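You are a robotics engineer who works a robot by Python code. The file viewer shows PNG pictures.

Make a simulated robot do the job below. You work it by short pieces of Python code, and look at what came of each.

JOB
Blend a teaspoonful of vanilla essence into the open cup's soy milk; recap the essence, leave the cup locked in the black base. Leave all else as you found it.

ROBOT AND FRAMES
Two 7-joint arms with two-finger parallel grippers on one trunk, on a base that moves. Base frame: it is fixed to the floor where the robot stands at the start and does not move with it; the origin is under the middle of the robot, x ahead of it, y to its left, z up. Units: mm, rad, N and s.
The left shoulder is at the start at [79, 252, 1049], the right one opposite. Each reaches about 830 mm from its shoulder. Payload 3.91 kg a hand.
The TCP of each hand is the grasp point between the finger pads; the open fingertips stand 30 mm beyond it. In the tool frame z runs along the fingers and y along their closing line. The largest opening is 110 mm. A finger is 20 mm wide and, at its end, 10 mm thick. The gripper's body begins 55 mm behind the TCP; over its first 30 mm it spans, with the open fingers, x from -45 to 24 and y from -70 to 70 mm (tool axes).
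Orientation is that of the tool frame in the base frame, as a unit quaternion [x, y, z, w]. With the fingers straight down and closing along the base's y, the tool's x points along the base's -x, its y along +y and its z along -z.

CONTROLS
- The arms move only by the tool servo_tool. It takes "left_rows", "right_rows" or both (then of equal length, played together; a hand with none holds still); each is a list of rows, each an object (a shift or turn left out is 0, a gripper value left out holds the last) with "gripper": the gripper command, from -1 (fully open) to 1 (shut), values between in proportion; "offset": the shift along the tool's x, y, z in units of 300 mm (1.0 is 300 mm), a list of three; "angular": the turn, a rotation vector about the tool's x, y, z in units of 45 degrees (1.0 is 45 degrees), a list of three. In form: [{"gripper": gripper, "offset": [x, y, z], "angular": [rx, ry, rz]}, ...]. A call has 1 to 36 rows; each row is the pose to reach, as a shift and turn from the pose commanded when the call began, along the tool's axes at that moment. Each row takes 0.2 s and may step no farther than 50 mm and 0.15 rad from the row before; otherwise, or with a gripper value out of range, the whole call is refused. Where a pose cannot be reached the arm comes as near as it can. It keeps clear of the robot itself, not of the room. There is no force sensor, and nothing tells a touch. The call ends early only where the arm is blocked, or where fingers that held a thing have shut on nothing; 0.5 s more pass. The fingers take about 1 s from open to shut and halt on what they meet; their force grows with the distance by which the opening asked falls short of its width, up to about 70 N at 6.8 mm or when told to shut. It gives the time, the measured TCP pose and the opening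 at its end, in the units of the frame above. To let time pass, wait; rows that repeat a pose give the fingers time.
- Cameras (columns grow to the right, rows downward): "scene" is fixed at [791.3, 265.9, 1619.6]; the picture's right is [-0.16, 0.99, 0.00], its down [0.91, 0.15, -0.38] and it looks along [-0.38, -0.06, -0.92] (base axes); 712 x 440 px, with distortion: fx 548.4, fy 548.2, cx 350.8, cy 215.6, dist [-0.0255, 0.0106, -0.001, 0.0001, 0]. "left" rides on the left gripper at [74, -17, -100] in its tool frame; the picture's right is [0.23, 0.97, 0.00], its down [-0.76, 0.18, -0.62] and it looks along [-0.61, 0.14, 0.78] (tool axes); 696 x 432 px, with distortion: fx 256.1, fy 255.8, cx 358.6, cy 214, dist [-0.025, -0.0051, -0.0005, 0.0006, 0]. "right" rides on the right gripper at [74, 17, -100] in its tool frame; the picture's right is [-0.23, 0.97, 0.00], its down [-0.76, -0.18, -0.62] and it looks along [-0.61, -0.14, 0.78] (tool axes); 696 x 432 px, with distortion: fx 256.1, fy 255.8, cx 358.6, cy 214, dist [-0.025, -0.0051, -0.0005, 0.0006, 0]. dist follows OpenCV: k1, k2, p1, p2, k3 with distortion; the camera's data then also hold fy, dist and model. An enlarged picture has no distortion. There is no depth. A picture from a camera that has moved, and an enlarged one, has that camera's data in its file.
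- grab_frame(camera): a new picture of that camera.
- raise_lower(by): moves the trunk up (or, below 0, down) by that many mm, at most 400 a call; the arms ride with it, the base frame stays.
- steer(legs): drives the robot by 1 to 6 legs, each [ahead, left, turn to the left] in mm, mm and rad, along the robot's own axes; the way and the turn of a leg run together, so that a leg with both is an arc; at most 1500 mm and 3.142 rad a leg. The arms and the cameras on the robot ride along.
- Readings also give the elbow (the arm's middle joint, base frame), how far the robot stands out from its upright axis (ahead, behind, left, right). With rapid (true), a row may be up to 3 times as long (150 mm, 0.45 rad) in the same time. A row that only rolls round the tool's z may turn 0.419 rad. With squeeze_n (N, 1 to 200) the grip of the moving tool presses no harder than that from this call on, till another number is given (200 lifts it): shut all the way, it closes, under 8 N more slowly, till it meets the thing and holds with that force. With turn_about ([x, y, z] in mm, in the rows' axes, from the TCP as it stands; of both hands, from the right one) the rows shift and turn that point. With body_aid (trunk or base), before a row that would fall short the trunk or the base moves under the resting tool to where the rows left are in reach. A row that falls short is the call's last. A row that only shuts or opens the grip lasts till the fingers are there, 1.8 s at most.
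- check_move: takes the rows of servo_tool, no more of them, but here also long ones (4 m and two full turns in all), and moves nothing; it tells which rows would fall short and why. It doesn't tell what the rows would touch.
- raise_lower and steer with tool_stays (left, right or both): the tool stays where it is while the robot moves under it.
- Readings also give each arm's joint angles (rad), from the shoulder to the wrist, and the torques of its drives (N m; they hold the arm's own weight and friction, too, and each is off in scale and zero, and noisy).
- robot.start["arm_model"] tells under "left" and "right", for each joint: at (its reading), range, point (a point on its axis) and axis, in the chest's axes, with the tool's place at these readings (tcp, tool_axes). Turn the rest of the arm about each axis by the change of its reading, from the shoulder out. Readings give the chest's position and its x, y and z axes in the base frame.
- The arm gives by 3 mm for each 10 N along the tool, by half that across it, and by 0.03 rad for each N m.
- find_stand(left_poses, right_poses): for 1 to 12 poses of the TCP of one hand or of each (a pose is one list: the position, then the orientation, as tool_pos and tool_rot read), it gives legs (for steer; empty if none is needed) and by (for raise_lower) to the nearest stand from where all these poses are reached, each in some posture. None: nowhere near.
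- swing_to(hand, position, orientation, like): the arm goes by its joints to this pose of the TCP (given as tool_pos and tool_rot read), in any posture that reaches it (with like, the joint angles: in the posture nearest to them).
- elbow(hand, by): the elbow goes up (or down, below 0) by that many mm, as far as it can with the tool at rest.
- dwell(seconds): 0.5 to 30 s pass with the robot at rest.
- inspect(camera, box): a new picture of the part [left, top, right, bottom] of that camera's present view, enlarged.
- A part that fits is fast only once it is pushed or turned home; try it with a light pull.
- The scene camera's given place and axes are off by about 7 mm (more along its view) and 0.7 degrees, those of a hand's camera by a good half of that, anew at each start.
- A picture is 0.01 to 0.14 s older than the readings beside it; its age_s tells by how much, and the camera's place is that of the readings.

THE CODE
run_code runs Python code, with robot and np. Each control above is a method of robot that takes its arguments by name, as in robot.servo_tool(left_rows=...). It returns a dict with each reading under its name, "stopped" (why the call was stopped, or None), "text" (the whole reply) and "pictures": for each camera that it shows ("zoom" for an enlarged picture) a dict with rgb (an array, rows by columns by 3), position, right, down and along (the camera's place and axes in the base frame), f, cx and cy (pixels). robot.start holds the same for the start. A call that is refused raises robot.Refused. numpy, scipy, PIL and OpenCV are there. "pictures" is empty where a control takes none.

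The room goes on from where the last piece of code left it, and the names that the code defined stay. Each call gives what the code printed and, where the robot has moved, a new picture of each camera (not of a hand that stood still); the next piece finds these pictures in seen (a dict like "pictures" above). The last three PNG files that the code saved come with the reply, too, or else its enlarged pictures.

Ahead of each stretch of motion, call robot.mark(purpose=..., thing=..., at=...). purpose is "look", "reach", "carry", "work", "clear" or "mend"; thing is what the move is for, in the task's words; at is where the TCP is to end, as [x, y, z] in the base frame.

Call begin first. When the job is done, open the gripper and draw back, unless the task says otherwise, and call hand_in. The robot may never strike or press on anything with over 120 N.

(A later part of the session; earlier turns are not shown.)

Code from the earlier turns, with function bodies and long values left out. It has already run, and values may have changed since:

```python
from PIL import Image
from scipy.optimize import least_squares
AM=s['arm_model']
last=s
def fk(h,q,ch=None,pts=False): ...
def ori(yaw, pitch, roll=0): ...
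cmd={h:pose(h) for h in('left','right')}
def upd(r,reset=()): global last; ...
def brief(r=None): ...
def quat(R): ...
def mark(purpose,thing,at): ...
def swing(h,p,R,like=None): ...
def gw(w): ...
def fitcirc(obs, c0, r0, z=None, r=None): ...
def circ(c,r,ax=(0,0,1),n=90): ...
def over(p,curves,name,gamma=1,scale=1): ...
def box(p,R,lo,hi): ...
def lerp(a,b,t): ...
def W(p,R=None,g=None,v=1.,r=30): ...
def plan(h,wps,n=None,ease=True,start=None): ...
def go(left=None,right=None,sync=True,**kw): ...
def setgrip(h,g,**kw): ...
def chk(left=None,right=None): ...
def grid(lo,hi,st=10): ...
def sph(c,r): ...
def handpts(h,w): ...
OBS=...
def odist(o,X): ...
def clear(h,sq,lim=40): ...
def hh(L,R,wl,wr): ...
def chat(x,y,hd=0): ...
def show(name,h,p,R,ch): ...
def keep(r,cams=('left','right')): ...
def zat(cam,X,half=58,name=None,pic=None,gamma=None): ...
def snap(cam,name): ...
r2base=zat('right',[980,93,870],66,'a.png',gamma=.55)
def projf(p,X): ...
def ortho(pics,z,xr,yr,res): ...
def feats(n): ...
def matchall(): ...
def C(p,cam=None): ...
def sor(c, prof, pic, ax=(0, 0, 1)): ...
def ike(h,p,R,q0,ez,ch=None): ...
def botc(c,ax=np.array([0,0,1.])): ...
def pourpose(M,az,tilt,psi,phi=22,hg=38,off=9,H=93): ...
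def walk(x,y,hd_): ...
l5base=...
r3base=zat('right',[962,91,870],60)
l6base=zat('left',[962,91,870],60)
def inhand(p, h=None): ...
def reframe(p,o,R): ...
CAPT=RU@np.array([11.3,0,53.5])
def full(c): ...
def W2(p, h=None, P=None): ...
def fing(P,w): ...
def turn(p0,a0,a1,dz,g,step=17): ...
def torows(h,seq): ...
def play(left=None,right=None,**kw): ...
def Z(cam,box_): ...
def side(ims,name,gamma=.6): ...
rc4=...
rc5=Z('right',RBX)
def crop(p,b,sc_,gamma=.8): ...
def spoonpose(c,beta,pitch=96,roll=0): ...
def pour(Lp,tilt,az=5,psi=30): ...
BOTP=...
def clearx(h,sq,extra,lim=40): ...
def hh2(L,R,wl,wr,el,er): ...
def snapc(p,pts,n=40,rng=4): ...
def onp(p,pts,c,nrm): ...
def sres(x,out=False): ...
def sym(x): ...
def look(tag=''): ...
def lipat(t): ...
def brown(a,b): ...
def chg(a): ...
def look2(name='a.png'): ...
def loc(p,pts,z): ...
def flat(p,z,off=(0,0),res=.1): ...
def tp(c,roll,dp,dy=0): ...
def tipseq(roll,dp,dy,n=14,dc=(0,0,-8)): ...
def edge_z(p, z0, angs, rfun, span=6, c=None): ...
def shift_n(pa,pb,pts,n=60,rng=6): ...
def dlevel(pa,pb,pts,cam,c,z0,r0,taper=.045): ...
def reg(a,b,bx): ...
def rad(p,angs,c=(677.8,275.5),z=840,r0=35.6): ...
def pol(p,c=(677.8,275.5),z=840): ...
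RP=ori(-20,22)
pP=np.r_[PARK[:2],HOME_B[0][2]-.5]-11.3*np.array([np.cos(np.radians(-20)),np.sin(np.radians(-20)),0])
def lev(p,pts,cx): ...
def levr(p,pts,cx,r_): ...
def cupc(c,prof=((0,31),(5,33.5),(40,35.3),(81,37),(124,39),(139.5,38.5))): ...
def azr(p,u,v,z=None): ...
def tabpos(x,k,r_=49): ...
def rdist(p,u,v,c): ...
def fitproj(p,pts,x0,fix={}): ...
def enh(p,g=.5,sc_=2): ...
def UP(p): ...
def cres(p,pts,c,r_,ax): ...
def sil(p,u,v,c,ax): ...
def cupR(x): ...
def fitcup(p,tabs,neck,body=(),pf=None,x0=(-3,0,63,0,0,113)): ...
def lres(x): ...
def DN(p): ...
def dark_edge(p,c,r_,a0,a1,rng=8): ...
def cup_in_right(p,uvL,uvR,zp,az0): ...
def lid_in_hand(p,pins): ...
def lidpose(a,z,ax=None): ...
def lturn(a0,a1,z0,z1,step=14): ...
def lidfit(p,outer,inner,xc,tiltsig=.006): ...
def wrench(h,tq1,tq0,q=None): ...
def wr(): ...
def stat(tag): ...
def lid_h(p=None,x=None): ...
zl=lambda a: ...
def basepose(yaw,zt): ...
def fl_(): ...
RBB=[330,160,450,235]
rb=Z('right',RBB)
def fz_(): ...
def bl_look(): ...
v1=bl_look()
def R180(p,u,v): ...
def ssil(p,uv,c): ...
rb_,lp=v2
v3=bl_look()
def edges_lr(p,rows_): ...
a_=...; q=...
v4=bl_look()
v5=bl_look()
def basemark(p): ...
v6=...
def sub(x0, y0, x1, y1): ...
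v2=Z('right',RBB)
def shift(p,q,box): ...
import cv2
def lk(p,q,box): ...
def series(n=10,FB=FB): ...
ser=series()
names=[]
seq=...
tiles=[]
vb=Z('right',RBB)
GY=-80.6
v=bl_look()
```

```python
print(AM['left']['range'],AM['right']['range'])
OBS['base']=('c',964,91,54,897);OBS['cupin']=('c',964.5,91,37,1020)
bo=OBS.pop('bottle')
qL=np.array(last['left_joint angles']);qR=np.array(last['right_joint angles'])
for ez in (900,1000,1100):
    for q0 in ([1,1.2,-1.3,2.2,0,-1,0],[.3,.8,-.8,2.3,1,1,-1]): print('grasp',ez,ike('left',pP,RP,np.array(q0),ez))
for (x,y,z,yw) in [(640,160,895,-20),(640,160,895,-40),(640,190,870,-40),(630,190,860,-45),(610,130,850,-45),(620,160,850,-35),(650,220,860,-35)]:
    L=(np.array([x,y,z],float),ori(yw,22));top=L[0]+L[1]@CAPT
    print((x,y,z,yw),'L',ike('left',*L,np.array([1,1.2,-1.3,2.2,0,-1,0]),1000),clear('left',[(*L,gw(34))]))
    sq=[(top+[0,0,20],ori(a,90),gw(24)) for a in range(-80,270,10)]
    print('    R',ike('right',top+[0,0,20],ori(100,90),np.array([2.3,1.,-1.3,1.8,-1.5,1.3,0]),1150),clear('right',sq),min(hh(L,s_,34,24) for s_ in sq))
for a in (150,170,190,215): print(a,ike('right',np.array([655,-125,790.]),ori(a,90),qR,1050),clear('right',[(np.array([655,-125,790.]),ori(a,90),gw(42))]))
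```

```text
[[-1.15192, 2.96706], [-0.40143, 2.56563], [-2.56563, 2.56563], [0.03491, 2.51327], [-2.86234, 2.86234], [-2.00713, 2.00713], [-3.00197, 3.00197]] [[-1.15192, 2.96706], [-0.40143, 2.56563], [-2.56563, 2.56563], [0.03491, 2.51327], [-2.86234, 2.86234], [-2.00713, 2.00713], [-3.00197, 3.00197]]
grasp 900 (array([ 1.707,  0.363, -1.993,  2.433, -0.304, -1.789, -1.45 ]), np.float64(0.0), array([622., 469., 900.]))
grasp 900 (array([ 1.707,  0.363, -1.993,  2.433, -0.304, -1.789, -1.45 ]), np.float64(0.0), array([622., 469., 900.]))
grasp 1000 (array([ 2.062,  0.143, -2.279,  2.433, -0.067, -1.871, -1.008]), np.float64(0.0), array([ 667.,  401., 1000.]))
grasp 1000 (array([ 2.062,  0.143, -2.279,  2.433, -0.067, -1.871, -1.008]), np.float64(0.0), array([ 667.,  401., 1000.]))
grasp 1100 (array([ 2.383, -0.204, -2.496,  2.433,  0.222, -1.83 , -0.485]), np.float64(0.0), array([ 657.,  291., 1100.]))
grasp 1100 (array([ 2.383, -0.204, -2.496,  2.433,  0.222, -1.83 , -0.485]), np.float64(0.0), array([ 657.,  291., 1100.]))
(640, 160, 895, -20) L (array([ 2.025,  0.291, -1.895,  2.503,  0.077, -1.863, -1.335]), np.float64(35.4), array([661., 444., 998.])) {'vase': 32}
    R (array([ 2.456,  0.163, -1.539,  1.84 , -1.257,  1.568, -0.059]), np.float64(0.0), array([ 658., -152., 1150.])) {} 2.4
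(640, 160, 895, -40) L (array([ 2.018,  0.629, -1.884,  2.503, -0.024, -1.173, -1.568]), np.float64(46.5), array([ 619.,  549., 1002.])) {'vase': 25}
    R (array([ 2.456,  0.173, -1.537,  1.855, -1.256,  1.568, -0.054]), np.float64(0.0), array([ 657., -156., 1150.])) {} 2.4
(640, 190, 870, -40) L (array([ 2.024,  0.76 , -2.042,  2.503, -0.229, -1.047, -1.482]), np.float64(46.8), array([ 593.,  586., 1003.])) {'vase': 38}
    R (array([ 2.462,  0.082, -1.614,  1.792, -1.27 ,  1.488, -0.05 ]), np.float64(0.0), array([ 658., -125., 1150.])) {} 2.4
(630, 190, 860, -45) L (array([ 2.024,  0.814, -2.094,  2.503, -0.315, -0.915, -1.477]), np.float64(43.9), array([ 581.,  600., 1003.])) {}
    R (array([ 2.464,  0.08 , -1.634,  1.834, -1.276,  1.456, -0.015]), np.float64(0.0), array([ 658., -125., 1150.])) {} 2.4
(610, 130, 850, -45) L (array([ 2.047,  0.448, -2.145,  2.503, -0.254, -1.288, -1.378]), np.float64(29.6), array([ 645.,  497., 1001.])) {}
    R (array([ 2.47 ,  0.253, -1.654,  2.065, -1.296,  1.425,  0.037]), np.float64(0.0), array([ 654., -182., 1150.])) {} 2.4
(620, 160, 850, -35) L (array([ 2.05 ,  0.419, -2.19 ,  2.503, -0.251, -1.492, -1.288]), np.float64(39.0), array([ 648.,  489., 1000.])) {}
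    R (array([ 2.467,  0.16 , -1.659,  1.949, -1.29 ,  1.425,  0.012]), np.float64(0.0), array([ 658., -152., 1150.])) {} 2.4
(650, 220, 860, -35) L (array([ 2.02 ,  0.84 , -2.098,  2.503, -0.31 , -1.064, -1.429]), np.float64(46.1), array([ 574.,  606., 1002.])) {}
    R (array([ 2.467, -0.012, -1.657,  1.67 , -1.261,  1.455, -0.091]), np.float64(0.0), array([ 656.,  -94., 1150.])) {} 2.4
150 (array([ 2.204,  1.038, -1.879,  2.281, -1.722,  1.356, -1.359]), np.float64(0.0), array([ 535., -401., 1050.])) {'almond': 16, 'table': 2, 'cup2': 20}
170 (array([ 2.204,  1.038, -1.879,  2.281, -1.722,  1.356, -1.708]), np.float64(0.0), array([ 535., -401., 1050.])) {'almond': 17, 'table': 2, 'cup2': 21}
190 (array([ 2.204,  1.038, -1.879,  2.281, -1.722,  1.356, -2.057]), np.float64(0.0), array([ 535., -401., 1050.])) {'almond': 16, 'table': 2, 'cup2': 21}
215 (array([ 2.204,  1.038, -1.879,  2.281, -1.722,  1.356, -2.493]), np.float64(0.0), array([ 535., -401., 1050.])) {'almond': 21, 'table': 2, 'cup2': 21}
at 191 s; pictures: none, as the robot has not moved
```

```python
def marg(h,q):
    rg=np.array(AM[h]['range']);return float(np.minimum(q-rg[:,0],rg[:,1]-q)[:6].min())
L=(pP,RP);top=L[0]+L[1]@CAPT;sq=[(top+[0,0,20],ori(a,90),gw(24)) for a in range(-70,270,5)];print('on table',top,clear('right',sq),ike('right',top+[0,0,20],ori(100,90),np.array([2.4,.2,-1.5,1.8,-1.3,1.5,0]),1100))
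res=[]
for x in range(620,800,30):
  for y in range(60,320,40):
    for z in (830,870,910,950):
      for yw in (-20,0,20):
        L=(np.array([x,y,z],float),ori(yw,22));top=L[0]+L[1]@CAPT
        c=clear('left',[(*L,gw(34))],25);c.update(clearx('left',[(*L,1)],BOTP,25))
        if c: continue
        sq=[(top+[0,0,20],ori(a,90),gw(24)) for a in range(-70,270,20)]
        if clear('right',sq,30): continue
        ql,e,_=ike('left',*L,np.array([2.06,.14,-2.28,2.4,0,-1.8,-1]),1000)
        if e>.5: continue
        qr,e2,_=ike('right',top+[0,0,20],ori(100,90),np.array([2.4,.2,-1.5,1.8,-1.3,1.5,0]),1120)
        if e2>.5: continue
        res.append((x,y,z,yw,round(marg('left',ql),2),round(marg('right',qr),2)))
for r_ in res: print(r_)
```

```text
on table [645.    138.    854.371] {'vase': 22, 'vneck': 14} (array([ 2.315,  0.209, -1.678,  1.964, -1.448,  1.443, -0.002]), np.float64(0.0), array([ 668., -168., 1100.]))
(620, 60, 910, -20, 0.01, 0.29)
(620, 60, 910, 0, 0.01, 0.29)
(620, 60, 950, 0, 0.01, 0.16)
(620, 100, 830, -20, 0.06, 0.41)
(620, 100, 830, 0, 0.01, 0.42)
(620, 100, 870, -20, 0.02, 0.42)
(620, 100, 870, 0, 0.01, 0.42)
(620, 100, 910, 0, 0.01, 0.29)
(620, 100, 910, 20, 0.01, 0.29)
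(620, 100, 950, 20, 0.01, 0.16)
(620, 140, 830, 0, 0.01, 0.52)
(620, 140, 870, 0, 0.01, 0.41)
(620, 140, 870, 20, 0.01, 0.41)
(620, 140, 910, 0, 0.01, 0.29)
(620, 140, 910, 20, 0.01, 0.29)
(620, 140, 950, 20, 0.01, 0.16)
(620, 180, 830, 0, 0.01, 0.48)
(620, 180, 830, 20, 0.01, 0.47)
(620, 180, 870, 20, 0.01, 0.41)
(620, 180, 910, 20, 0.01, 0.28)
(620, 180, 950, 20, 0.01, 0.15)
(620, 220, 830, 20, 0.01, 0.35)
(620, 220, 870, 20, 0.01, 0.36)
(650, 60, 910, 0, 0.01, 0.29)
(650, 60, 950, -20, 0.05, 0.16)
(650, 60, 950, 0, 0.01, 0.16)
(650, 60, 950, 20, 0.01, 0.16)
(650, 100, 950, -20, 0.02, 0.16)
(650, 100, 950, 20, 0.01, 0.16)
(650, 140, 950, 20, 0.01, 0.15)
(650, 180, 950, 20, 0.01, 0.15)
(650, 220, 830, 20, 0.01, 0.36)
(650, 220, 870, 20, 0.01, 0.36)
(650, 220, 910, 20, 0.01, 0.28)
(650, 220, 950, 20, 0.01, 0.15)
(650, 260, 830, 20, 0.01, 0.24)
(680, 60, 950, -20, 0.16, 0.16)
(680, 60, 950, 0, 0.01, 0.15)
(680, 60, 950, 20, 0.01, 0.15)
(680, 100, 950, -20, 0.08, 0.15)
(680, 100, 950, 20, 0.01, 0.15)
(680, 140, 950, 20, 0.01, 0.15)
(680, 180, 950, 20, 0.01, 0.15)
(680, 220, 830, 20, 0.01, 0.35)
(680, 220, 870, 20, 0.01, 0.36)
(680, 220, 910, 20, 0.01, 0.28)
(680, 220, 950, 20, 0.01, 0.14)
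(680, 260, 830, 20, 0.01, 0.23)
(680, 260, 870, 20, 0.01, 0.23)
(680, 300, 830, 20, 0.01, 0.09)
(710, 60, 950, -20, 0.26, 0.15)
(710, 60, 950, 0, 0.01, 0.15)
(710, 60, 950, 20, 0.01, 0.15)
(710, 180, 950, 20, 0.01, 0.14)
(710, 260, 830, -20, 0.01, 0.24)
(710, 260, 830, 0, 0.05, 0.22)
(710, 260, 830, 20, 0.01, 0.21)
(710, 260, 870, 20, 0.01, 0.22)
(710, 300, 830, 20, 0.01, 0.07)
(740, 220, 950, 0, 0.07, 0.14)
(740, 260, 870, -20, 0.03, 0.21)
(740, 260, 870, 0, 0.07, 0.2)
(740, 260, 910, 0, 0.02, 0.18)
(740, 300, 870, 0, 0.02, 0.05)
(740, 300, 870, 20, 0.01, 0.03)
(770, 220, 950, -20, 0.1, 0.13)
(770, 220, 950, 0, 0.15, 0.13)
(770, 260, 870, -20, 0.13, 0.17)
(770, 260, 870, 0, 0.15, 0.15)
(770, 260, 910, -20, 0.08, 0.15)
(770, 260, 910, 0, 0.11, 0.13)
(770, 260, 910, 20, 0.01, 0.12)
(770, 260, 950, -20, 0.06, 0.1)
(770, 260, 950, 0, 0.09, 0.08)
at 191 s; pictures: none, as the robot has not moved
```

```python
def evalsq(h,sq,q0,ez=1030,verbose=False,ch=None):
    q=np.array(q0);out=[];best={}
    for p,R,g in sq:
        qn,e,el=ike(h,p,R,q,ez,ch);dq=abs(qn-q).max();q=qn
        P=fk(h,q,ch,True)[2];X=np.vstack([np.linspace(P[3],P[5],12),np.linspace(P[1],P[3],10)])
        for k,o in OBS.items(): best[k]=min(best.get(k,1e9),odist(o,X)-60)
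        out.append((e,marg(h,q),dq))
        if verbose: print(np.round(p),np.round(q,2),e,round(marg(h,q),2),round(dq,2),clear(h,[(p,R,g)],30))
    out=np.array(out);print(h,len(sq),'rows; maxerr',out[:,0].max(),'minmarg',out[:,1].min().round(3),'maxdq',out[:,2].max().round(2),'hand',clear(h,sq),'arm',{k:int(v) for k,v in best.items() if v<40});return q
OBS['bottle']=bo
for L in [((622,85,835),-25),((622,85,835),-30),((620,70,840),-30),((625,100,875),-30),((630,95,880),-35),((640,70,920),-35),((660,50,970),-35),((700,70,1020),-35),((760,120,1040),-40),((800,160,1040),-45)]:
    print(L,ike('left',np.array(L[0],float),ori(L[1],22),np.array([2.06,.14,-2.28,2.4,0,-1.8,-1]),1020),clear('left',[(np.array(L[0],float),ori(L[1],22),-1)]))
for pt in (0,10,22,35):
    print(pt,ike('left',np.array([634,142,880.]),ori(-20,pt),np.array([2.06,.14,-2.28,2.4,0,-1.8,-1]),1020))
```

```text
((622, 85, 835), -25) (array([ 2.112,  0.019, -2.133,  2.408,  0.073, -1.846, -1.066]), np.float64(0.0), array([ 670.,  357., 1020.])) {'vase': 16, 'almond': 5, 'bottle': -13}
((622, 85, 835), -30) (array([ 2.113,  0.08 , -2.145,  2.432,  0.001, -1.747, -1.125]), np.float64(0.0), array([ 671.,  377., 1020.])) {'vase': 12, 'almond': 10, 'bottle': -13}
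((620, 70, 840), -30) (array([ 2.11 ,  0.039, -2.107,  2.405,  0.04 , -1.756, -1.136]), np.float64(0.0), array([ 671.,  363., 1020.])) {'vase': 14, 'almond': 8, 'bottle': -14}
((625, 100, 875), -30) (array([ 2.1  ,  0.184, -1.999,  2.503,  0.053, -1.741, -1.266]), np.float64(6.9), array([ 669.,  410., 1020.])) {'vase': 11, 'bottle': 8}
((630, 95, 880), -35) (array([ 2.098,  0.256, -1.971,  2.503,  0.031, -1.599, -1.344]), np.float64(7.4), array([ 666.,  433., 1020.])) {'vase': 1, 'bottle': 16}
((640, 70, 920), -35) (array([ 2.08 ,  0.239, -1.764,  2.486,  0.181, -1.613, -1.474]), np.float64(0.0), array([ 667.,  426., 1020.])) {'vase': 19}
((660, 50, 970), -35) (array([ 2.06 ,  0.218, -1.538,  2.411,  0.334, -1.602, -1.638]), np.float64(0.0), array([ 668.,  419., 1020.])) {}
((700, 70, 1020), -35) (array([ 2.039,  0.317, -1.321,  2.356,  0.486, -1.519, -1.837]), np.float64(0.0), array([ 662.,  452., 1020.])) {}
((760, 120, 1040), -40) (array([ 2.018,  0.557, -1.214,  2.267,  0.671, -1.191, -2.088]), np.float64(0.0), array([ 633.,  528., 1020.])) {}
((800, 160, 1040), -45) (array([ 2.003,  0.709, -1.194,  2.161,  0.859, -0.932, -2.333]), np.float64(0.0), array([ 607.,  571., 1020.])) {}
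0 (array([ 1.892,  0.257, -2.153,  2.482, -0.595, -1.997, -1.389]), np.float64(0.5), array([651., 436., 949.]))
10 (array([ 2.005,  0.205, -2.117,  2.503, -0.271, -1.997, -1.26 ]), np.float64(10.5), array([663., 419., 985.]))
22 (array([ 2.098,  0.196, -2.001,  2.503,  0.105, -1.901, -1.191]), np.float64(20.7), array([ 668.,  414., 1019.]))
35 (array([ 2.08 ,  0.272, -1.786,  2.503,  0.438, -1.797, -1.308]), np.float64(16.6), array([ 665.,  437., 1019.]))
at 191 s; pictures: none, as the robot has not moved
```

```python
Ls_=[(pP,RP),(pP+[0,0,85],RP),(np.array([622,150,870.]),RP)]
Rs_=[(np.array([655,-125,790.]),ori(180,90)),(Ls_[2][0]+RP@CAPT+[0,0,20],ori(100,90))]
for st in [(260,122,0),(200,122,0),(200,170,0),(230,190,0),(260,200,0),(260,240,0),(230,240,0),(230,200,-.15),(260,240,-.2)]:
    ch=chat(*st);o=[]
    for L in Ls_:
        q_,e,el=ike('left',*L,np.array([2.06,.14,-2.28,2.4,0,-1.8,-1]),1020,ch);o.append((round(q_[3],2),round(q_[5],2),e,el.tolist()))
    o2=[]
    for R_ in Rs_:
        q_,e,el=ike('right',*R_,np.array([2.4,.5,-1.5,1.8,-1.3,1.5,0]),1100,ch);o2.append((round(marg('right',q_),2),float(e)))
    print(st,[tuple(float(x) if np.isscalar(x) else x for x in t) for t in o],o2)
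f_=lambda L:[float(x) for x in L[0]]+quat(L[1])
print(robot.find_stand(left_poses=[f_(L) for L in Ls_],right_poses=[f_(R_) for R_ in Rs_+[Rs_[1]]])['text'])
```

```text
(260, 122, 0) [(2.43, -1.88, 0.0, [671.0, 382.0, 1020.0]), (2.5, -1.91, 23.0, [669.0, 414.0, 1019.0]), (2.5, -1.95, 28.3, [670.0, 399.0, 1018.0])] [(0.24, 0.0), (0.35, 0.0)]
(200, 122, 0) [(2.32, -1.63, 0.0, [606.0, 436.0, 1020.0]), (2.46, -1.67, 0.0, [595.0, 477.0, 1020.0]), (2.48, -1.7, 0.0, [596.0, 474.0, 1020.0])] [(0.41, 0.0), (0.34, 0.0)]
(200, 170, 0) [(2.21, -1.65, 0.0, [611.0, 433.0, 1020.0]), (2.34, -1.71, 0.0, [608.0, 470.0, 1020.0]), (2.37, -1.74, 0.0, [608.0, 467.0, 1020.0])] [(0.35, 0.0), (0.34, 0.0)]
(230, 190, 0) [(2.22, -1.76, 0.0, [640.0, 412.0, 1020.0]), (2.35, -1.82, 0.0, [641.0, 450.0, 1020.0]), (2.38, -1.85, 0.0, [641.0, 444.0, 1020.0])] [(0.27, 0.0), (0.35, 0.0)]
(260, 200, 0) [(2.24, -1.85, 0.0, [665.0, 389.0, 1020.0]), (2.37, -1.93, 0.0, [671.0, 427.0, 1020.0]), (2.4, -1.96, 0.0, [670.0, 419.0, 1020.0])] [(0.18, 0.0), (0.35, 0.0)]
(260, 240, 0) [(2.13, -1.82, 0.0, [657.0, 397.0, 1020.0]), (2.25, -1.91, 0.0, [666.0, 431.0, 1020.0]), (2.27, -1.94, 0.0, [664.0, 424.0, 1020.0])] [(0.03, 0.0), (0.31, 0.0)]
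(230, 240, 0) [(2.08, -1.73, 0.0, [633.0, 418.0, 1020.0]), (2.2, -1.81, 0.0, [639.0, 452.0, 1020.0]), (2.23, -1.84, 0.0, [638.0, 447.0, 1020.0])] [(0.14, 0.0), (0.35, 0.0)]
(230, 200, -0.15) [(2.29, -1.88, 0.0, [673.0, 380.0, 1020.0]), (2.43, -1.96, 0.0, [678.0, 420.0, 1020.0]), (2.45, -1.99, 0.0, [677.0, 411.0, 1020.0])] [(0.41, 0.0), (0.34, 0.0)]
(260, 240, -0.2) [(2.24, -1.98, 0.0, [697.0, 349.0, 1020.0]), (2.37, -2.0, 0.4, [701.0, 362.0, 1085.0]), (2.39, -2.0, 0.4, [690.0, 339.0, 1097.0])] [(0.37, 0.0), (0.35, 0.0)]
legs: []
by: 100.0
at 193 s; pictures: scene
```

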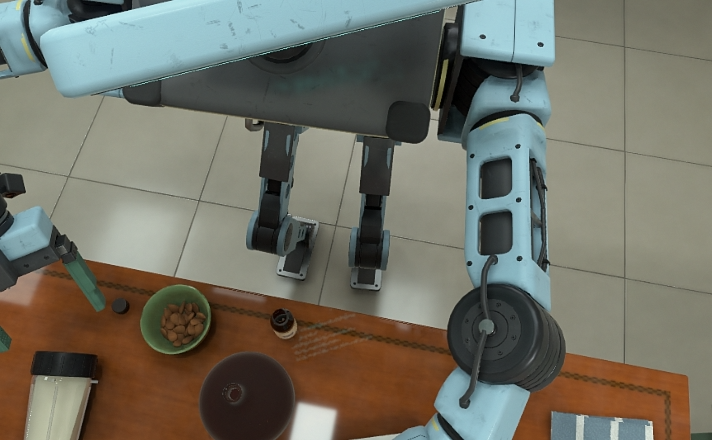

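```python
p0,Rk,_=basepose(GY,892.5);p0=p0+[-1.2,0,0]
pout=p0-95*Rk[:,2]+[0,0,45]
sq=plan('left',[W(p0-45*Rk[:,2]+[0,0,12],v=.6),W(pout,v=.8)],start=(p0,Rk,-1))
print(clear('left',sq),pout);evalsq('left',sq,last['left_joint angles'],1060)
mark('clear','cup locked in the black base',pout)
r=play(left=[(p0,Rk,1),(p0,Rk,-1)]+sq)
brief()
vL=Z('right',[300,95,480,260]);Image.fromarray(enh(vL,.55)[::-1,::-1]).save('a.png')
vl=Z('left',[200,0,560,260]);Image.fromarray(enh(vl,.55)[::-1,::-1]).save('b.png')
```

```text
{'cupin': 17} [ 949.176  179.566 1005.6  ]
left 5 rows; maxerr 0.0 minmarg 0.41 maxdq 0.13 hand {'cupin': 17} arm {}
t 196.2 stopped None base [259.7, 122.5, 0.003] chest [322.3, 123.1, 1058.5]
  left [ 948.4  179.  1005.2] w 109.2 err [-0.776 -0.566 -0.4  ] [-0.003 -0.003  0.001] 
    q [2.354, 0.408, -2.178, 1.061, 0.712, 0.942, 1.136] tq [21.05, 0.61, 8.77, -2.94, 0.46, 0.42, 0.08] el [647.8, 487.1, 1096.3]
  right [ 710.5  -98.5 1020. ] w 99.8 err [-0.6 -0.2  0. ] [-0.001  0.004  0.   ] 
    q [2.318, 1.18, -1.288, 2.323, -1.553, 1.326, -2.548] tq [10.72, -1.74, 6.43, -1.62, -0.36, -0.56, 0.03] el [489.4, -424.5, 1084.9]
at 197 s; pictures: scene, left, a.png, b.png
```

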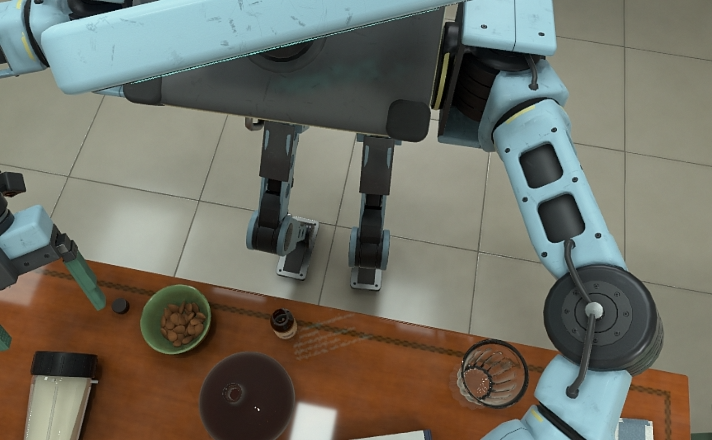

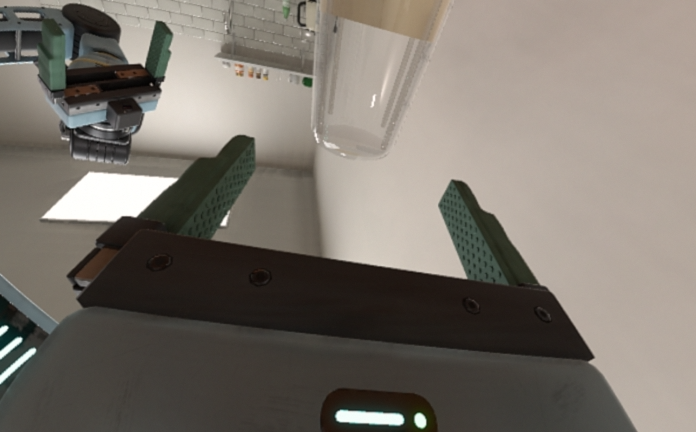

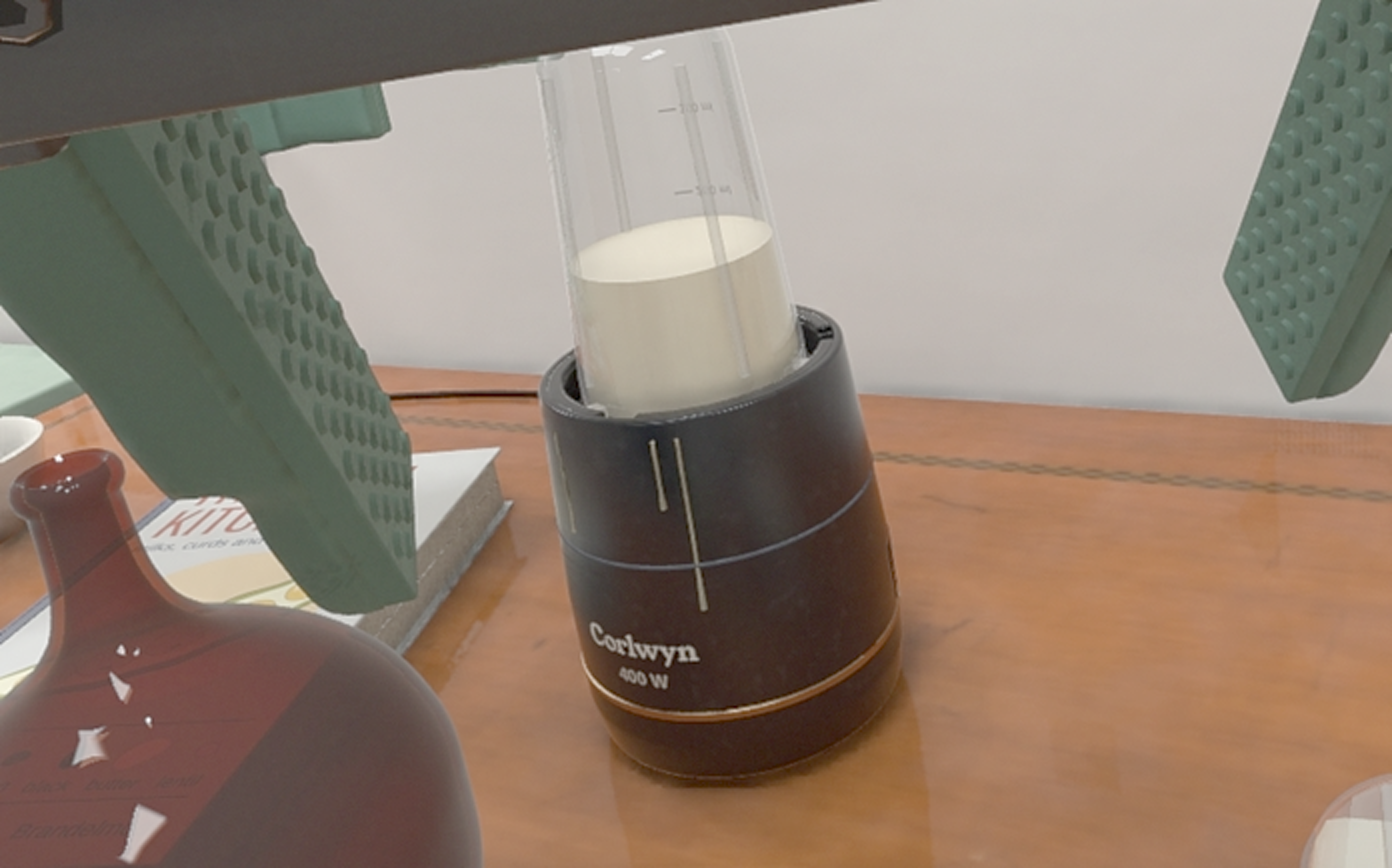

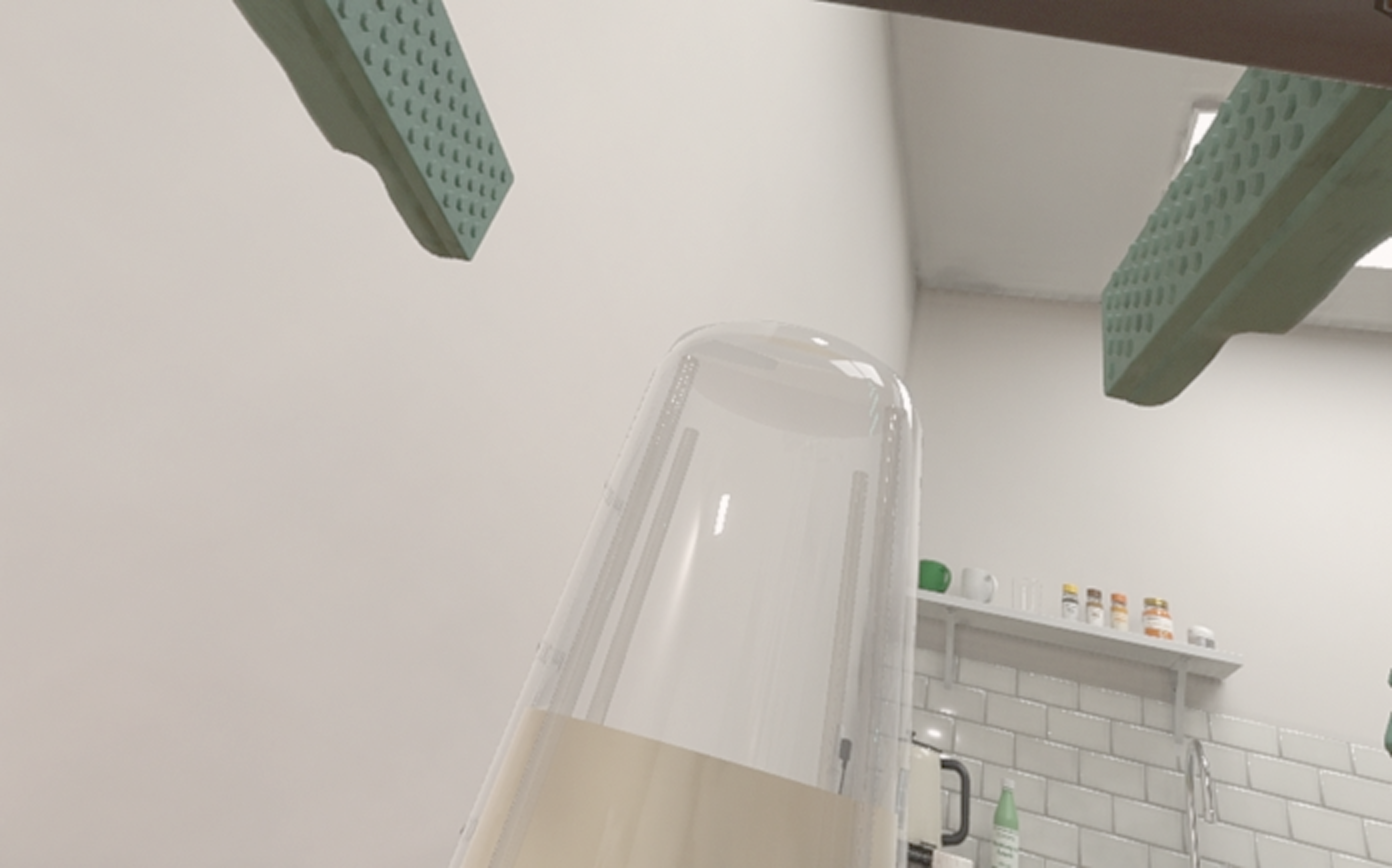

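```python
FB2={'mark':(595,670,700,850),'notch':(940,385,1030,480),'book':(220,690,310,850),'surf':(800,195,880,300)}
ser=series(6,FB2);vlock=Z('right',RBB);print(basemark(vlock))
Image.fromarray(enh(vlock,.55)[::-1,::-1]).save('a.png')
p=Z('right',[335,105,435,170]);Image.fromarray(enh(p,.4)[::-1,::-1]).save('b.png')
side([r2base,r3base],'c.png',.35)
```

```text
mark [0.01 0.04]  notch [-0.01 -0.  ]  book [-0.02  0.02]  surf [ 0.01 -0.01] [0.904 0.885 0.767]
mark [0.01 0.02]  notch [-0.01  0.  ]  book [-0.01  0.01]  surf [ 0.01 -0.01] [0.904 0.885 0.767]
mark [0.   0.01]  notch [0.01 0.01]  book [-0.02  0.01]  surf [-0.  0.] [0.903 0.884 0.764]
mark [ 0.01 -0.01]  notch [0.01 0.  ]  book [-0.03  0.02]  surf [0.01 0.01] [0.904 0.884 0.766]
mark [ 0.03 -0.02]  notch [0.03 0.  ]  book [ 0. -0.]  surf [0.03 0.01] [0.904 0.884 0.765]
-46.8
at 200 s; pictures: a.png, b.png, c.png
```

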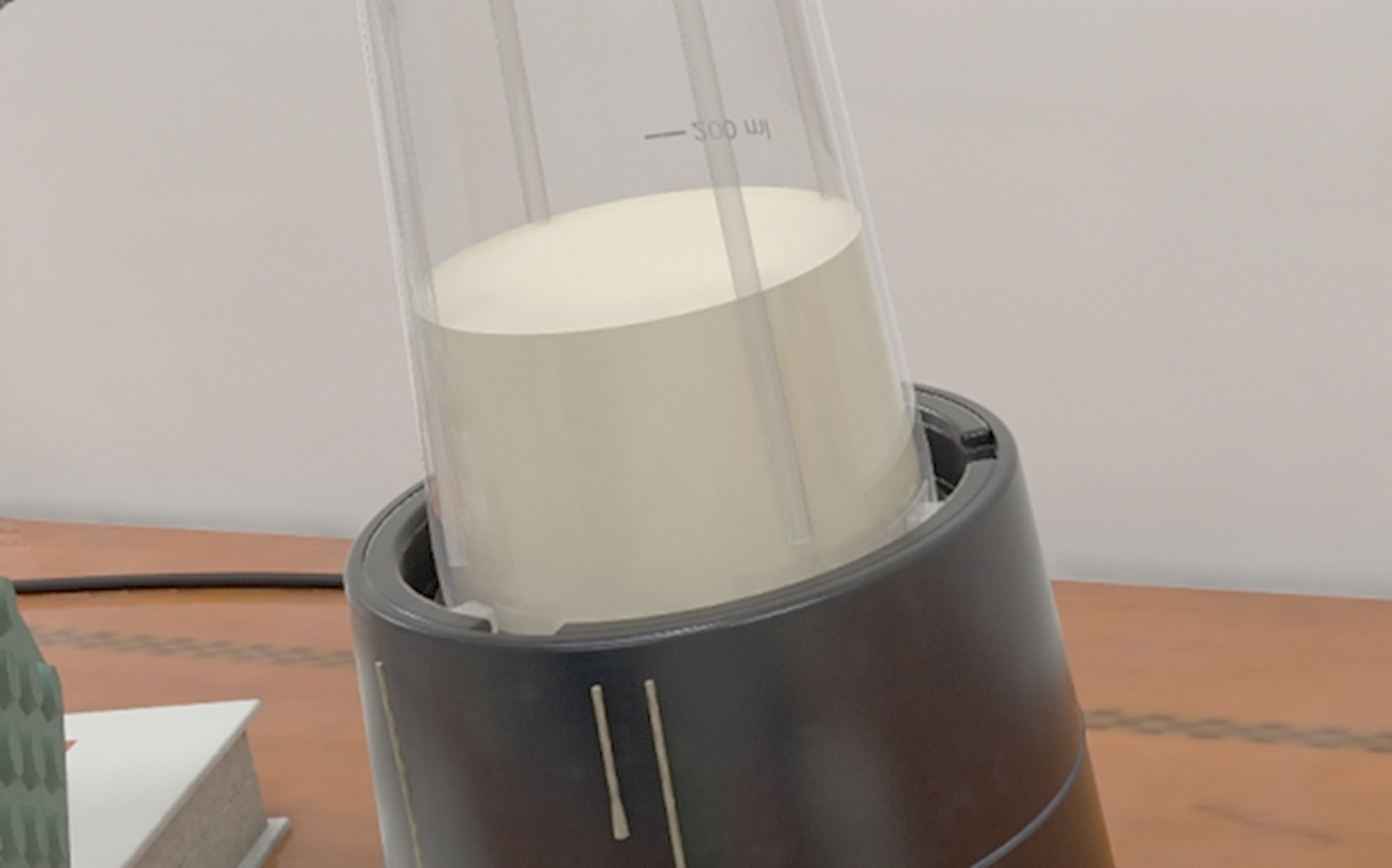

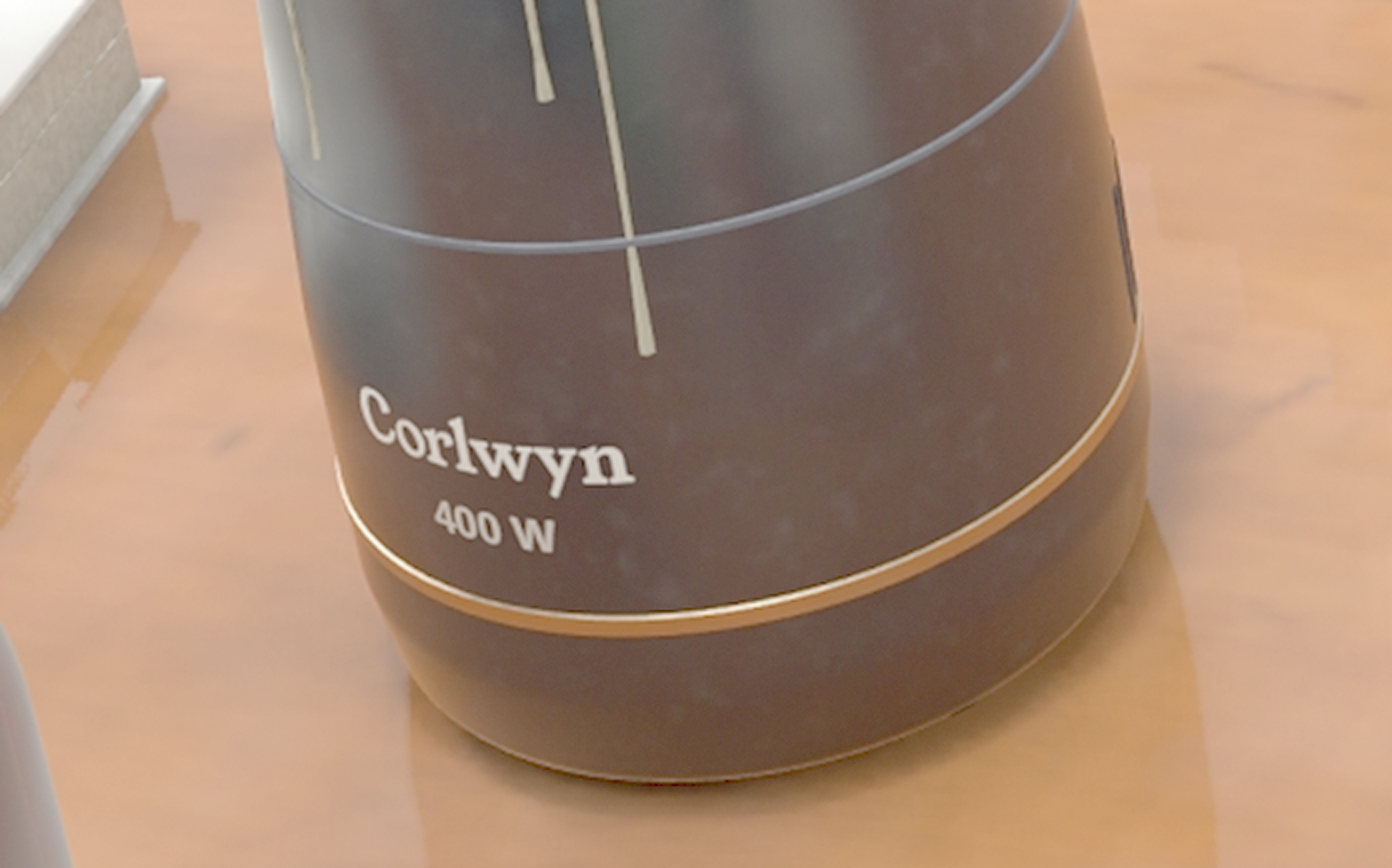

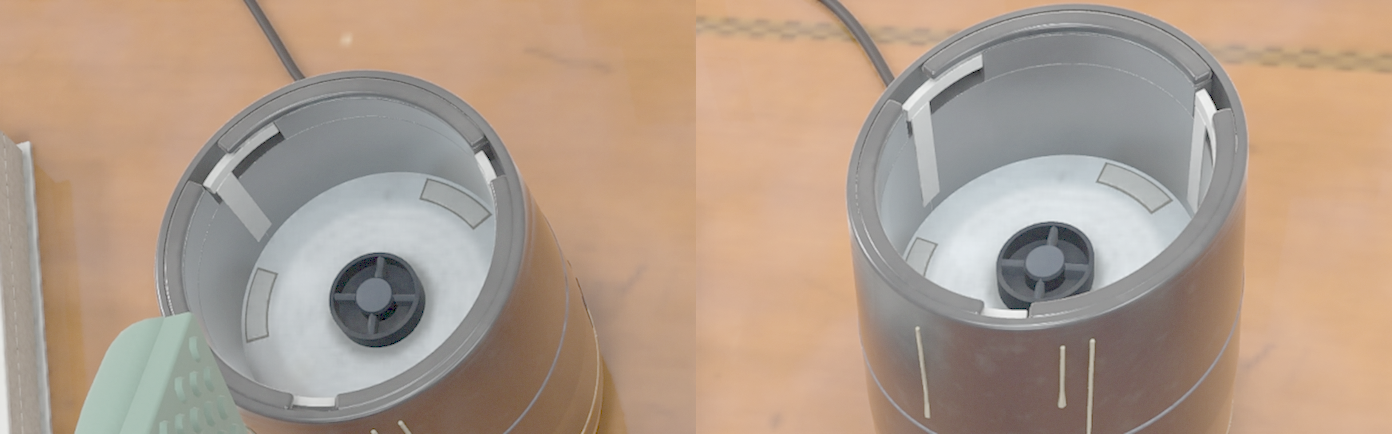

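```python
mark('reach','vanilla essence bottle and its cap',pP)
r=walk(200,165,0);brief()
qL=np.array(last['left_joint angles']);qR=np.array(last['right_joint angles'])
Ppre=pP+[-6,2,165]
for ez in (1030,1080,1120):
    qp,e,el=ike('left',Ppre,RP,np.array([2.06,.14,-2.28,2.4,0,-1.8,-1]),ez);print(qp,e,el)
qp,e,el=ike('left',Ppre,RP,np.array([2.06,.14,-2.28,2.4,0,-1.8,-1]),1080)
for t in np.linspace(0,1,13):
    qq=qL+(qp-qL)*t;p_,R_=fk('left',qq);print(round(t,2),p_.round(),R_[:,2].round(2),R_[:,0].round(2),clear('left',[(p_,R_,gw(70))],60))
```

```text
t 202.0 stopped None base [201.0, 162.9, -0.004] chest [262.8, 164.4, 1059.7]
  left [ 890.1  217.2 1005.6] w 109.2 err [0. 0. 0.] [0. 0. 0.] 
    q [2.358, 0.408, -2.18, 1.063, 0.71, 0.941, 1.141] tq [21.06, 0.57, 8.6, -2.67, 0.49, 0.36, 0.06] el [593.7, 525.9, 1098.8]
  right [ 651.7  -56.9 1019.8] w 99.8 err [0. 0. 0.] [0. 0. 0.] 
    q [2.318, 1.18, -1.288, 2.323, -1.553, 1.326, -2.548] tq [10.65, -1.56, 6.78, -1.46, -0.34, -0.56, 0.05] el [429.9, -382.9, 1082.5]
[ 2.091  0.271 -1.576  2.428  0.336 -1.801 -1.507] 0.0 [ 608.  477. 1030.]
[ 2.254  0.261 -1.694  2.428  0.415 -1.739 -1.348] 0.0 [ 607.  474. 1080.]
[ 2.385  0.239 -1.787  2.428  0.47  -1.68  -1.223] 0.0 [ 602.  467. 1120.]
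0.0 [ 890.  217. 1006.] [ 0.16 -0.99 -0.  ] [-0.  0. -1.] {}
0.08 [885. 182. 981.] [ 0.23 -0.97 -0.09] [ 0.15  0.12 -0.98] {'cupin': 39}
0.17 [873. 151. 958.] [ 0.29 -0.94 -0.17] [ 0.3   0.26 -0.92] {'vase': 49, 'vneck': 52, 'base': 59, 'cupin': 22}
0.25 [856. 125. 938.] [ 0.35 -0.9  -0.26] [ 0.44  0.4  -0.8 ] {'vase': 19, 'vneck': 26, 'base': 45, 'cupin': 22}
0.33 [835. 105. 921.] [ 0.4  -0.85 -0.34] [ 0.57  0.52 -0.63] {'vase': -3, 'vneck': 1, 'base': 45, 'cupin': 42}
0.42 [811.  91. 910.] [ 0.45 -0.79 -0.41] [ 0.68  0.6  -0.42] {'vase': -16, 'vneck': -11}
0.5 [785.  82. 903.] [ 0.51 -0.73 -0.47] [ 0.75  0.63 -0.17] {'vase': -26, 'vneck': -11, 'bottle': 59}
0.58 [758.  79. 902.] [ 0.56 -0.66 -0.5 ] [0.79 0.61 0.09] {'vase': -30, 'vneck': 0, 'bottle': 41}
0.67 [731.  81. 906.] [ 0.62 -0.59 -0.51] [0.78 0.53 0.34] {'vase': -26, 'vneck': 9, 'bottle': 32}
0.75 [705.  89. 915.] [ 0.69 -0.52 -0.51] [0.72 0.4  0.57] {'vase': -14, 'vneck': 13, 'bottle': 40}
0.83 [679. 102. 929.] [ 0.75 -0.45 -0.48] [0.62 0.24 0.75] {'vase': 6, 'vneck': 32, 'bottle': 52}
0.92 [653. 121. 946.] [ 0.81 -0.38 -0.44] [0.49 0.06 0.87] {'vase': 36, 'vneck': 59}
1.0 [628. 144. 966.] [ 0.87 -0.32 -0.37] [ 0.35 -0.13  0.93] {}
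at 202 s; pictures: scene, right, left
```

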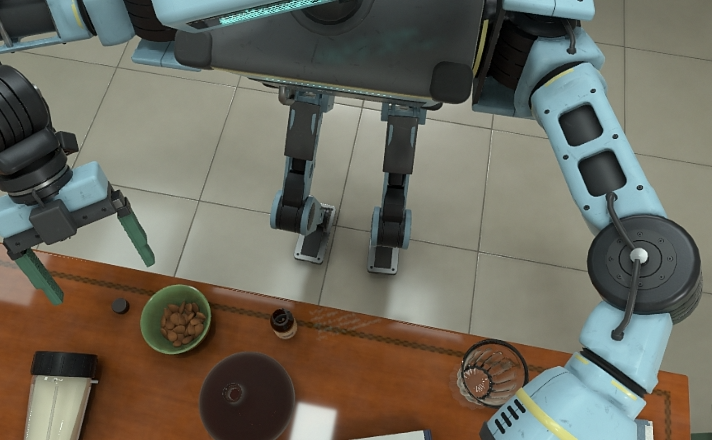

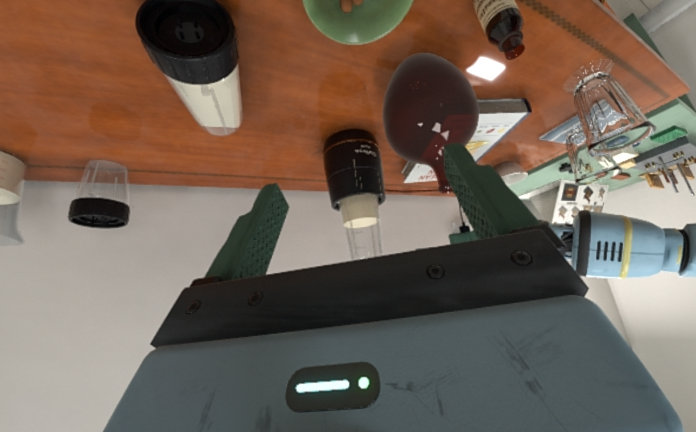

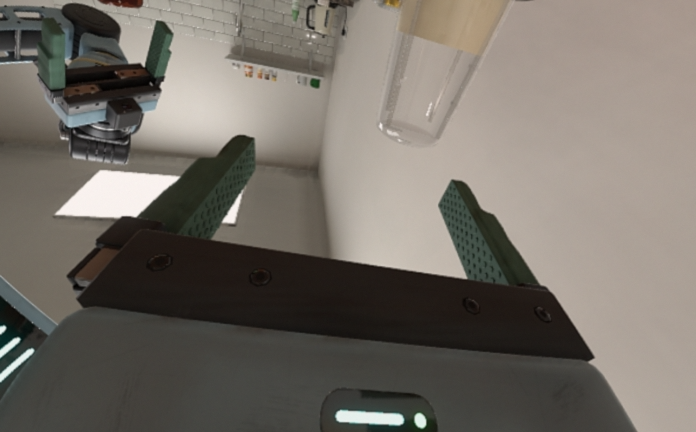

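```python
sz=zat('scene',np.array([655,-125,772.]),40);sb_=zat('scene',np.array([645,138,820.]),45)
over(C(sz),[circ((655,-125,773),12),circ((655,-125,759),12)],'a.png',.5,1)
over(C(sb_),botc(np.array([645,138,759.]))[:3]+[circ((645,138,851),9.5)],'b.png',.5,1)
rbz=zat('right',np.array([645,138,810.]),60)
over(C(rbz),botc(np.array([645,138,759.]))[:3]+[circ((645,138,851),9.5)],'c.png',.5,1)
def wristpath(h,pts,qa,qb,ez0,ez1,n,gs):
    # TCP on a smooth curve, wrist joints blended linearly
    from scipy.interpolate import CubicSpline
    pts=np.array(pts,float);d=np.r_[0,np.cumsum(np.linalg.norm(np.diff(pts,axis=0),axis=1))];cs=CubicSpline(d/d[-1],pts,bc_type='natural')
    q=qa.copy();out=[]
    for t in np.linspace(0,1,n+1)[1:]:
        w=qa[4:]+(qb[4:]-qa[4:])*t
        def f(x):
            pp,RR,P,_=fk(h,np.r_[x,w],None,True);return np.r_[pp-cs(t),0.05*(P[3][2]-(ez0+(ez1-ez0)*t))]
        x=least_squares(f,q[:4]).x;q=np.r_[x,w];out.append((cs(t),fk(h,q)[1],gs[0]+(gs[1]-gs[0])*t,q))
    return out
Ppre=pP+[-2,8,135]
qp,e,el=ike('left',Ppre,RP,np.array([2.06,.14,-2.28,2.4,0,-1.8,-1]),1060)
wp_=wristpath('left',[cmd['left'][0],(800,215,1020),(700,190,1000),Ppre],qL,qp,1098,1060,12,(-1,gw(58)))
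for p_,R_,g_,q_ in wp_: print(p_.round(),R_[:,2].round(2),R_[:,0].round(2),q_.round(2),clear('left',[(p_,R_,g_)],70))
```

```text
[ 866.  218. 1011.] [ 0.23 -0.97  0.01] [ 0.13  0.02 -0.99] [ 2.35  0.54 -2.05  1.31  0.68  0.72  0.93] {}
[ 841.  218. 1015.] [ 0.31 -0.95 -0.01] [ 0.28  0.11 -0.95] [ 2.34  0.65 -1.96  1.52  0.64  0.5   0.73] {'vneck': 60}
[ 817.  216. 1019.] [ 0.38 -0.92 -0.06] [ 0.44  0.24 -0.87] [ 2.33  0.73 -1.88  1.71  0.61  0.28  0.52] {'vneck': 51}
[ 792.  214. 1020.] [ 0.45 -0.89 -0.12] [ 0.57  0.39 -0.72] [ 2.32  0.79 -1.81  1.87  0.58  0.05  0.32] {'vneck': 46}
[ 767.  210. 1019.] [ 0.51 -0.84 -0.18] [ 0.67  0.52 -0.53] [ 2.3   0.82 -1.75  2.01  0.54 -0.17  0.11] {'vneck': 44}
[ 743.  204. 1015.] [ 0.57 -0.79 -0.23] [ 0.74  0.61 -0.28] [ 2.29  0.83 -1.7   2.14  0.51 -0.39 -0.1 ] {'vneck': 49}
[ 719.  197. 1009.] [ 0.63 -0.73 -0.28] [ 0.76  0.66 -0.01] [ 2.27  0.81 -1.66  2.25  0.48 -0.61 -0.3 ] {'vneck': 56}
[698. 189. 999.] [ 0.68 -0.66 -0.32] [0.73 0.63 0.26] [ 2.25  0.75 -1.64  2.34  0.44 -0.83 -0.51] {'vase': 64, 'vneck': 65}
[679. 180. 986.] [ 0.73 -0.59 -0.35] [0.68 0.53 0.51] [ 2.23  0.67 -1.64  2.4   0.41 -1.05 -0.71] {'vase': 58}
[663. 170. 971.] [ 0.77 -0.51 -0.38] [0.59 0.37 0.72] [ 2.22  0.56 -1.66  2.43  0.38 -1.28 -0.92] {'vase': 55}
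[647. 160. 954.] [ 0.82 -0.42 -0.39] [0.48 0.14 0.86] [ 2.21  0.43 -1.71  2.44  0.34 -1.5  -1.13] {'vase': 53}
[632. 150. 936.] [ 0.87 -0.32 -0.37] [ 0.35 -0.13  0.93] [ 2.2   0.28 -1.77  2.42  0.31 -1.72 -1.33] {'vase': 53, 'bottle': 64}
at 205 s; pictures: a.png, b.png, c.png
```

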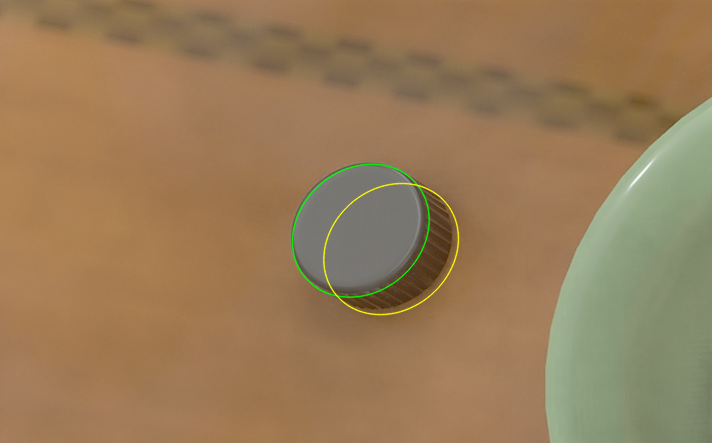

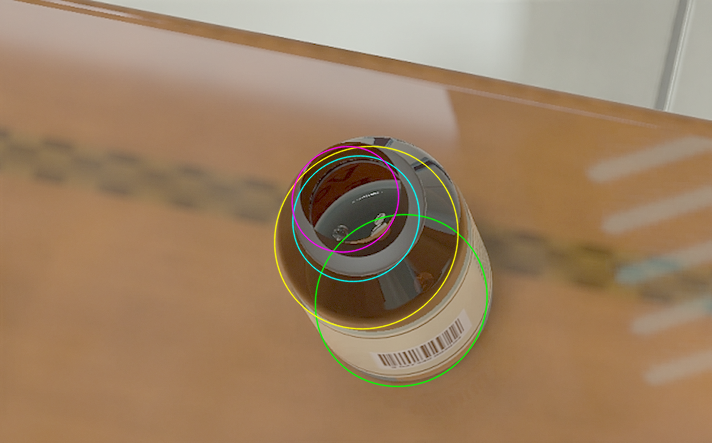

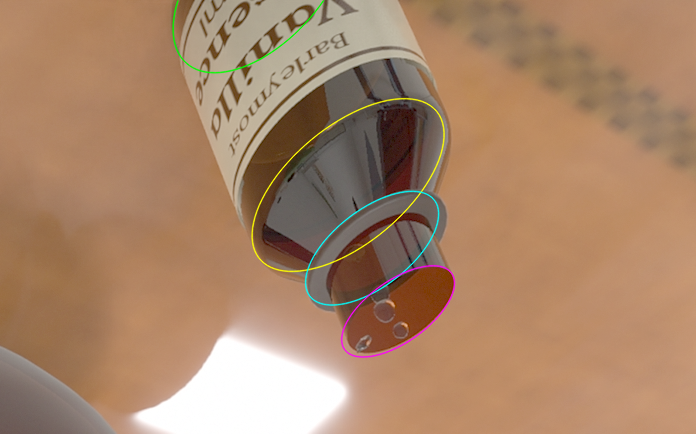

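```python
wl=[W(p_,R_,g_,r=8) for p_,R_,g_,q_ in wp_[:-1]]+[W(Ppre,RP,gw(58),r=25),W(pP+[0,0,78],RP,gw(58),v=.6)]
sl=plan('left',wl)
CAPG=np.array([654.5,-125.5,790.])
wr=[W(CAPG+[0,5,110],ori(180,90),gw(44),r=50),W(CAPG+[0,0,28],ori(180,90),gw(44),v=.6)]
sr=plan('right',wr,len(sl))
chk(left=sl,right=sr);print(min(hh(a,b,80,80) for a,b in zip(sl,sr)))
evalsq('left',sl,qL,1000);evalsq('left',sl,qL,950)
```

```text
left 27 rows: every row is in reach | clear {'vase': 28, 'bottle': 16}
right 27 rows: every row is in reach | clear {'almond': 17, 'table': 30, 'cup2': 36}
151.7
left 27 rows; maxerr 1.0 minmarg 0.01 maxdq 0.93 hand {'vase': 28, 'bottle': 16} arm {}
left 27 rows; maxerr 1.4 minmarg 0.01 maxdq 1.4 hand {'vase': 28, 'bottle': 16} arm {'glass1': 22}
at 207 s; pictures: scene, left
```

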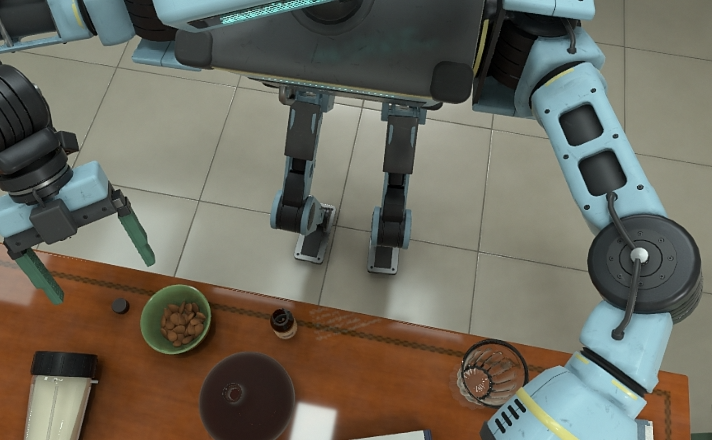

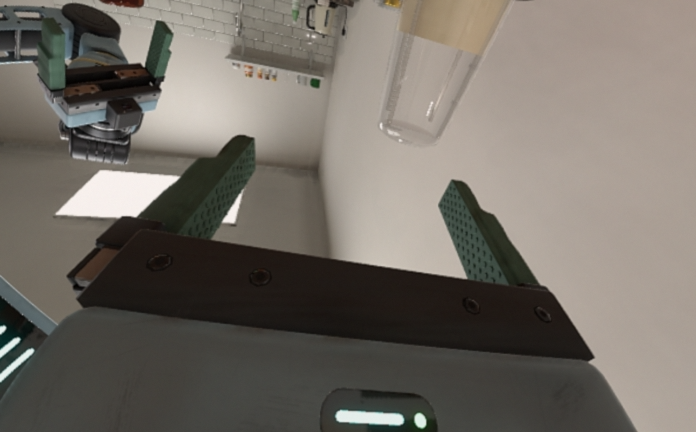

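```python
mark('reach','vanilla essence bottle and its cap',pP)
r=play(left=sl,right=sr);brief()
lz=zat('left',np.array([645,138,815.]),90);over(C(lz),botc(np.array([645,138,759.]))[:3]+[circ((645,138,850.5),9.5)],'a.png',.55,1)
rz=zat('right',np.array([655,-125,770.]),70);over(C(rz),[circ((654.5,-125.5,773),12),circ((654.5,-125.5,759),12)],'b.png',.5,1)
side([rc4,rc5],'c.png',.5)
```

```text
t 212.8 stopped None base [200.8, 163.1, -0.004] chest [262.3, 164.7, 1059.6]
  left [635.1 142.6 878.2] w 57.4 err [ 0.719  0.735 -0.671] [-0.001 -0.001  0.002] 
    q [2.503, 0.026, -2.201, 2.351, 0.335, -1.585, -0.813] tq [13.73, 1.94, 7.42, 0.23, -0.53, -0.51, 0.01] el [597.7, 401.8, 1146.9]
  right [ 654.5 -125.3  818.5] w 44.5 err [0.  0.2 0.5] [-0.    -0.002 -0.002] 
    q [2.053, 1.082, -1.587, 2.07, -1.66, 1.501, -2.149] tq [12.58, 1.16, 7.43, 1.17, -0.02, -0.15, 0.06] el [459.7, -367.8, 1031.5]
at 213 s; pictures: scene, right, left, a.png, b.png, c.png
```

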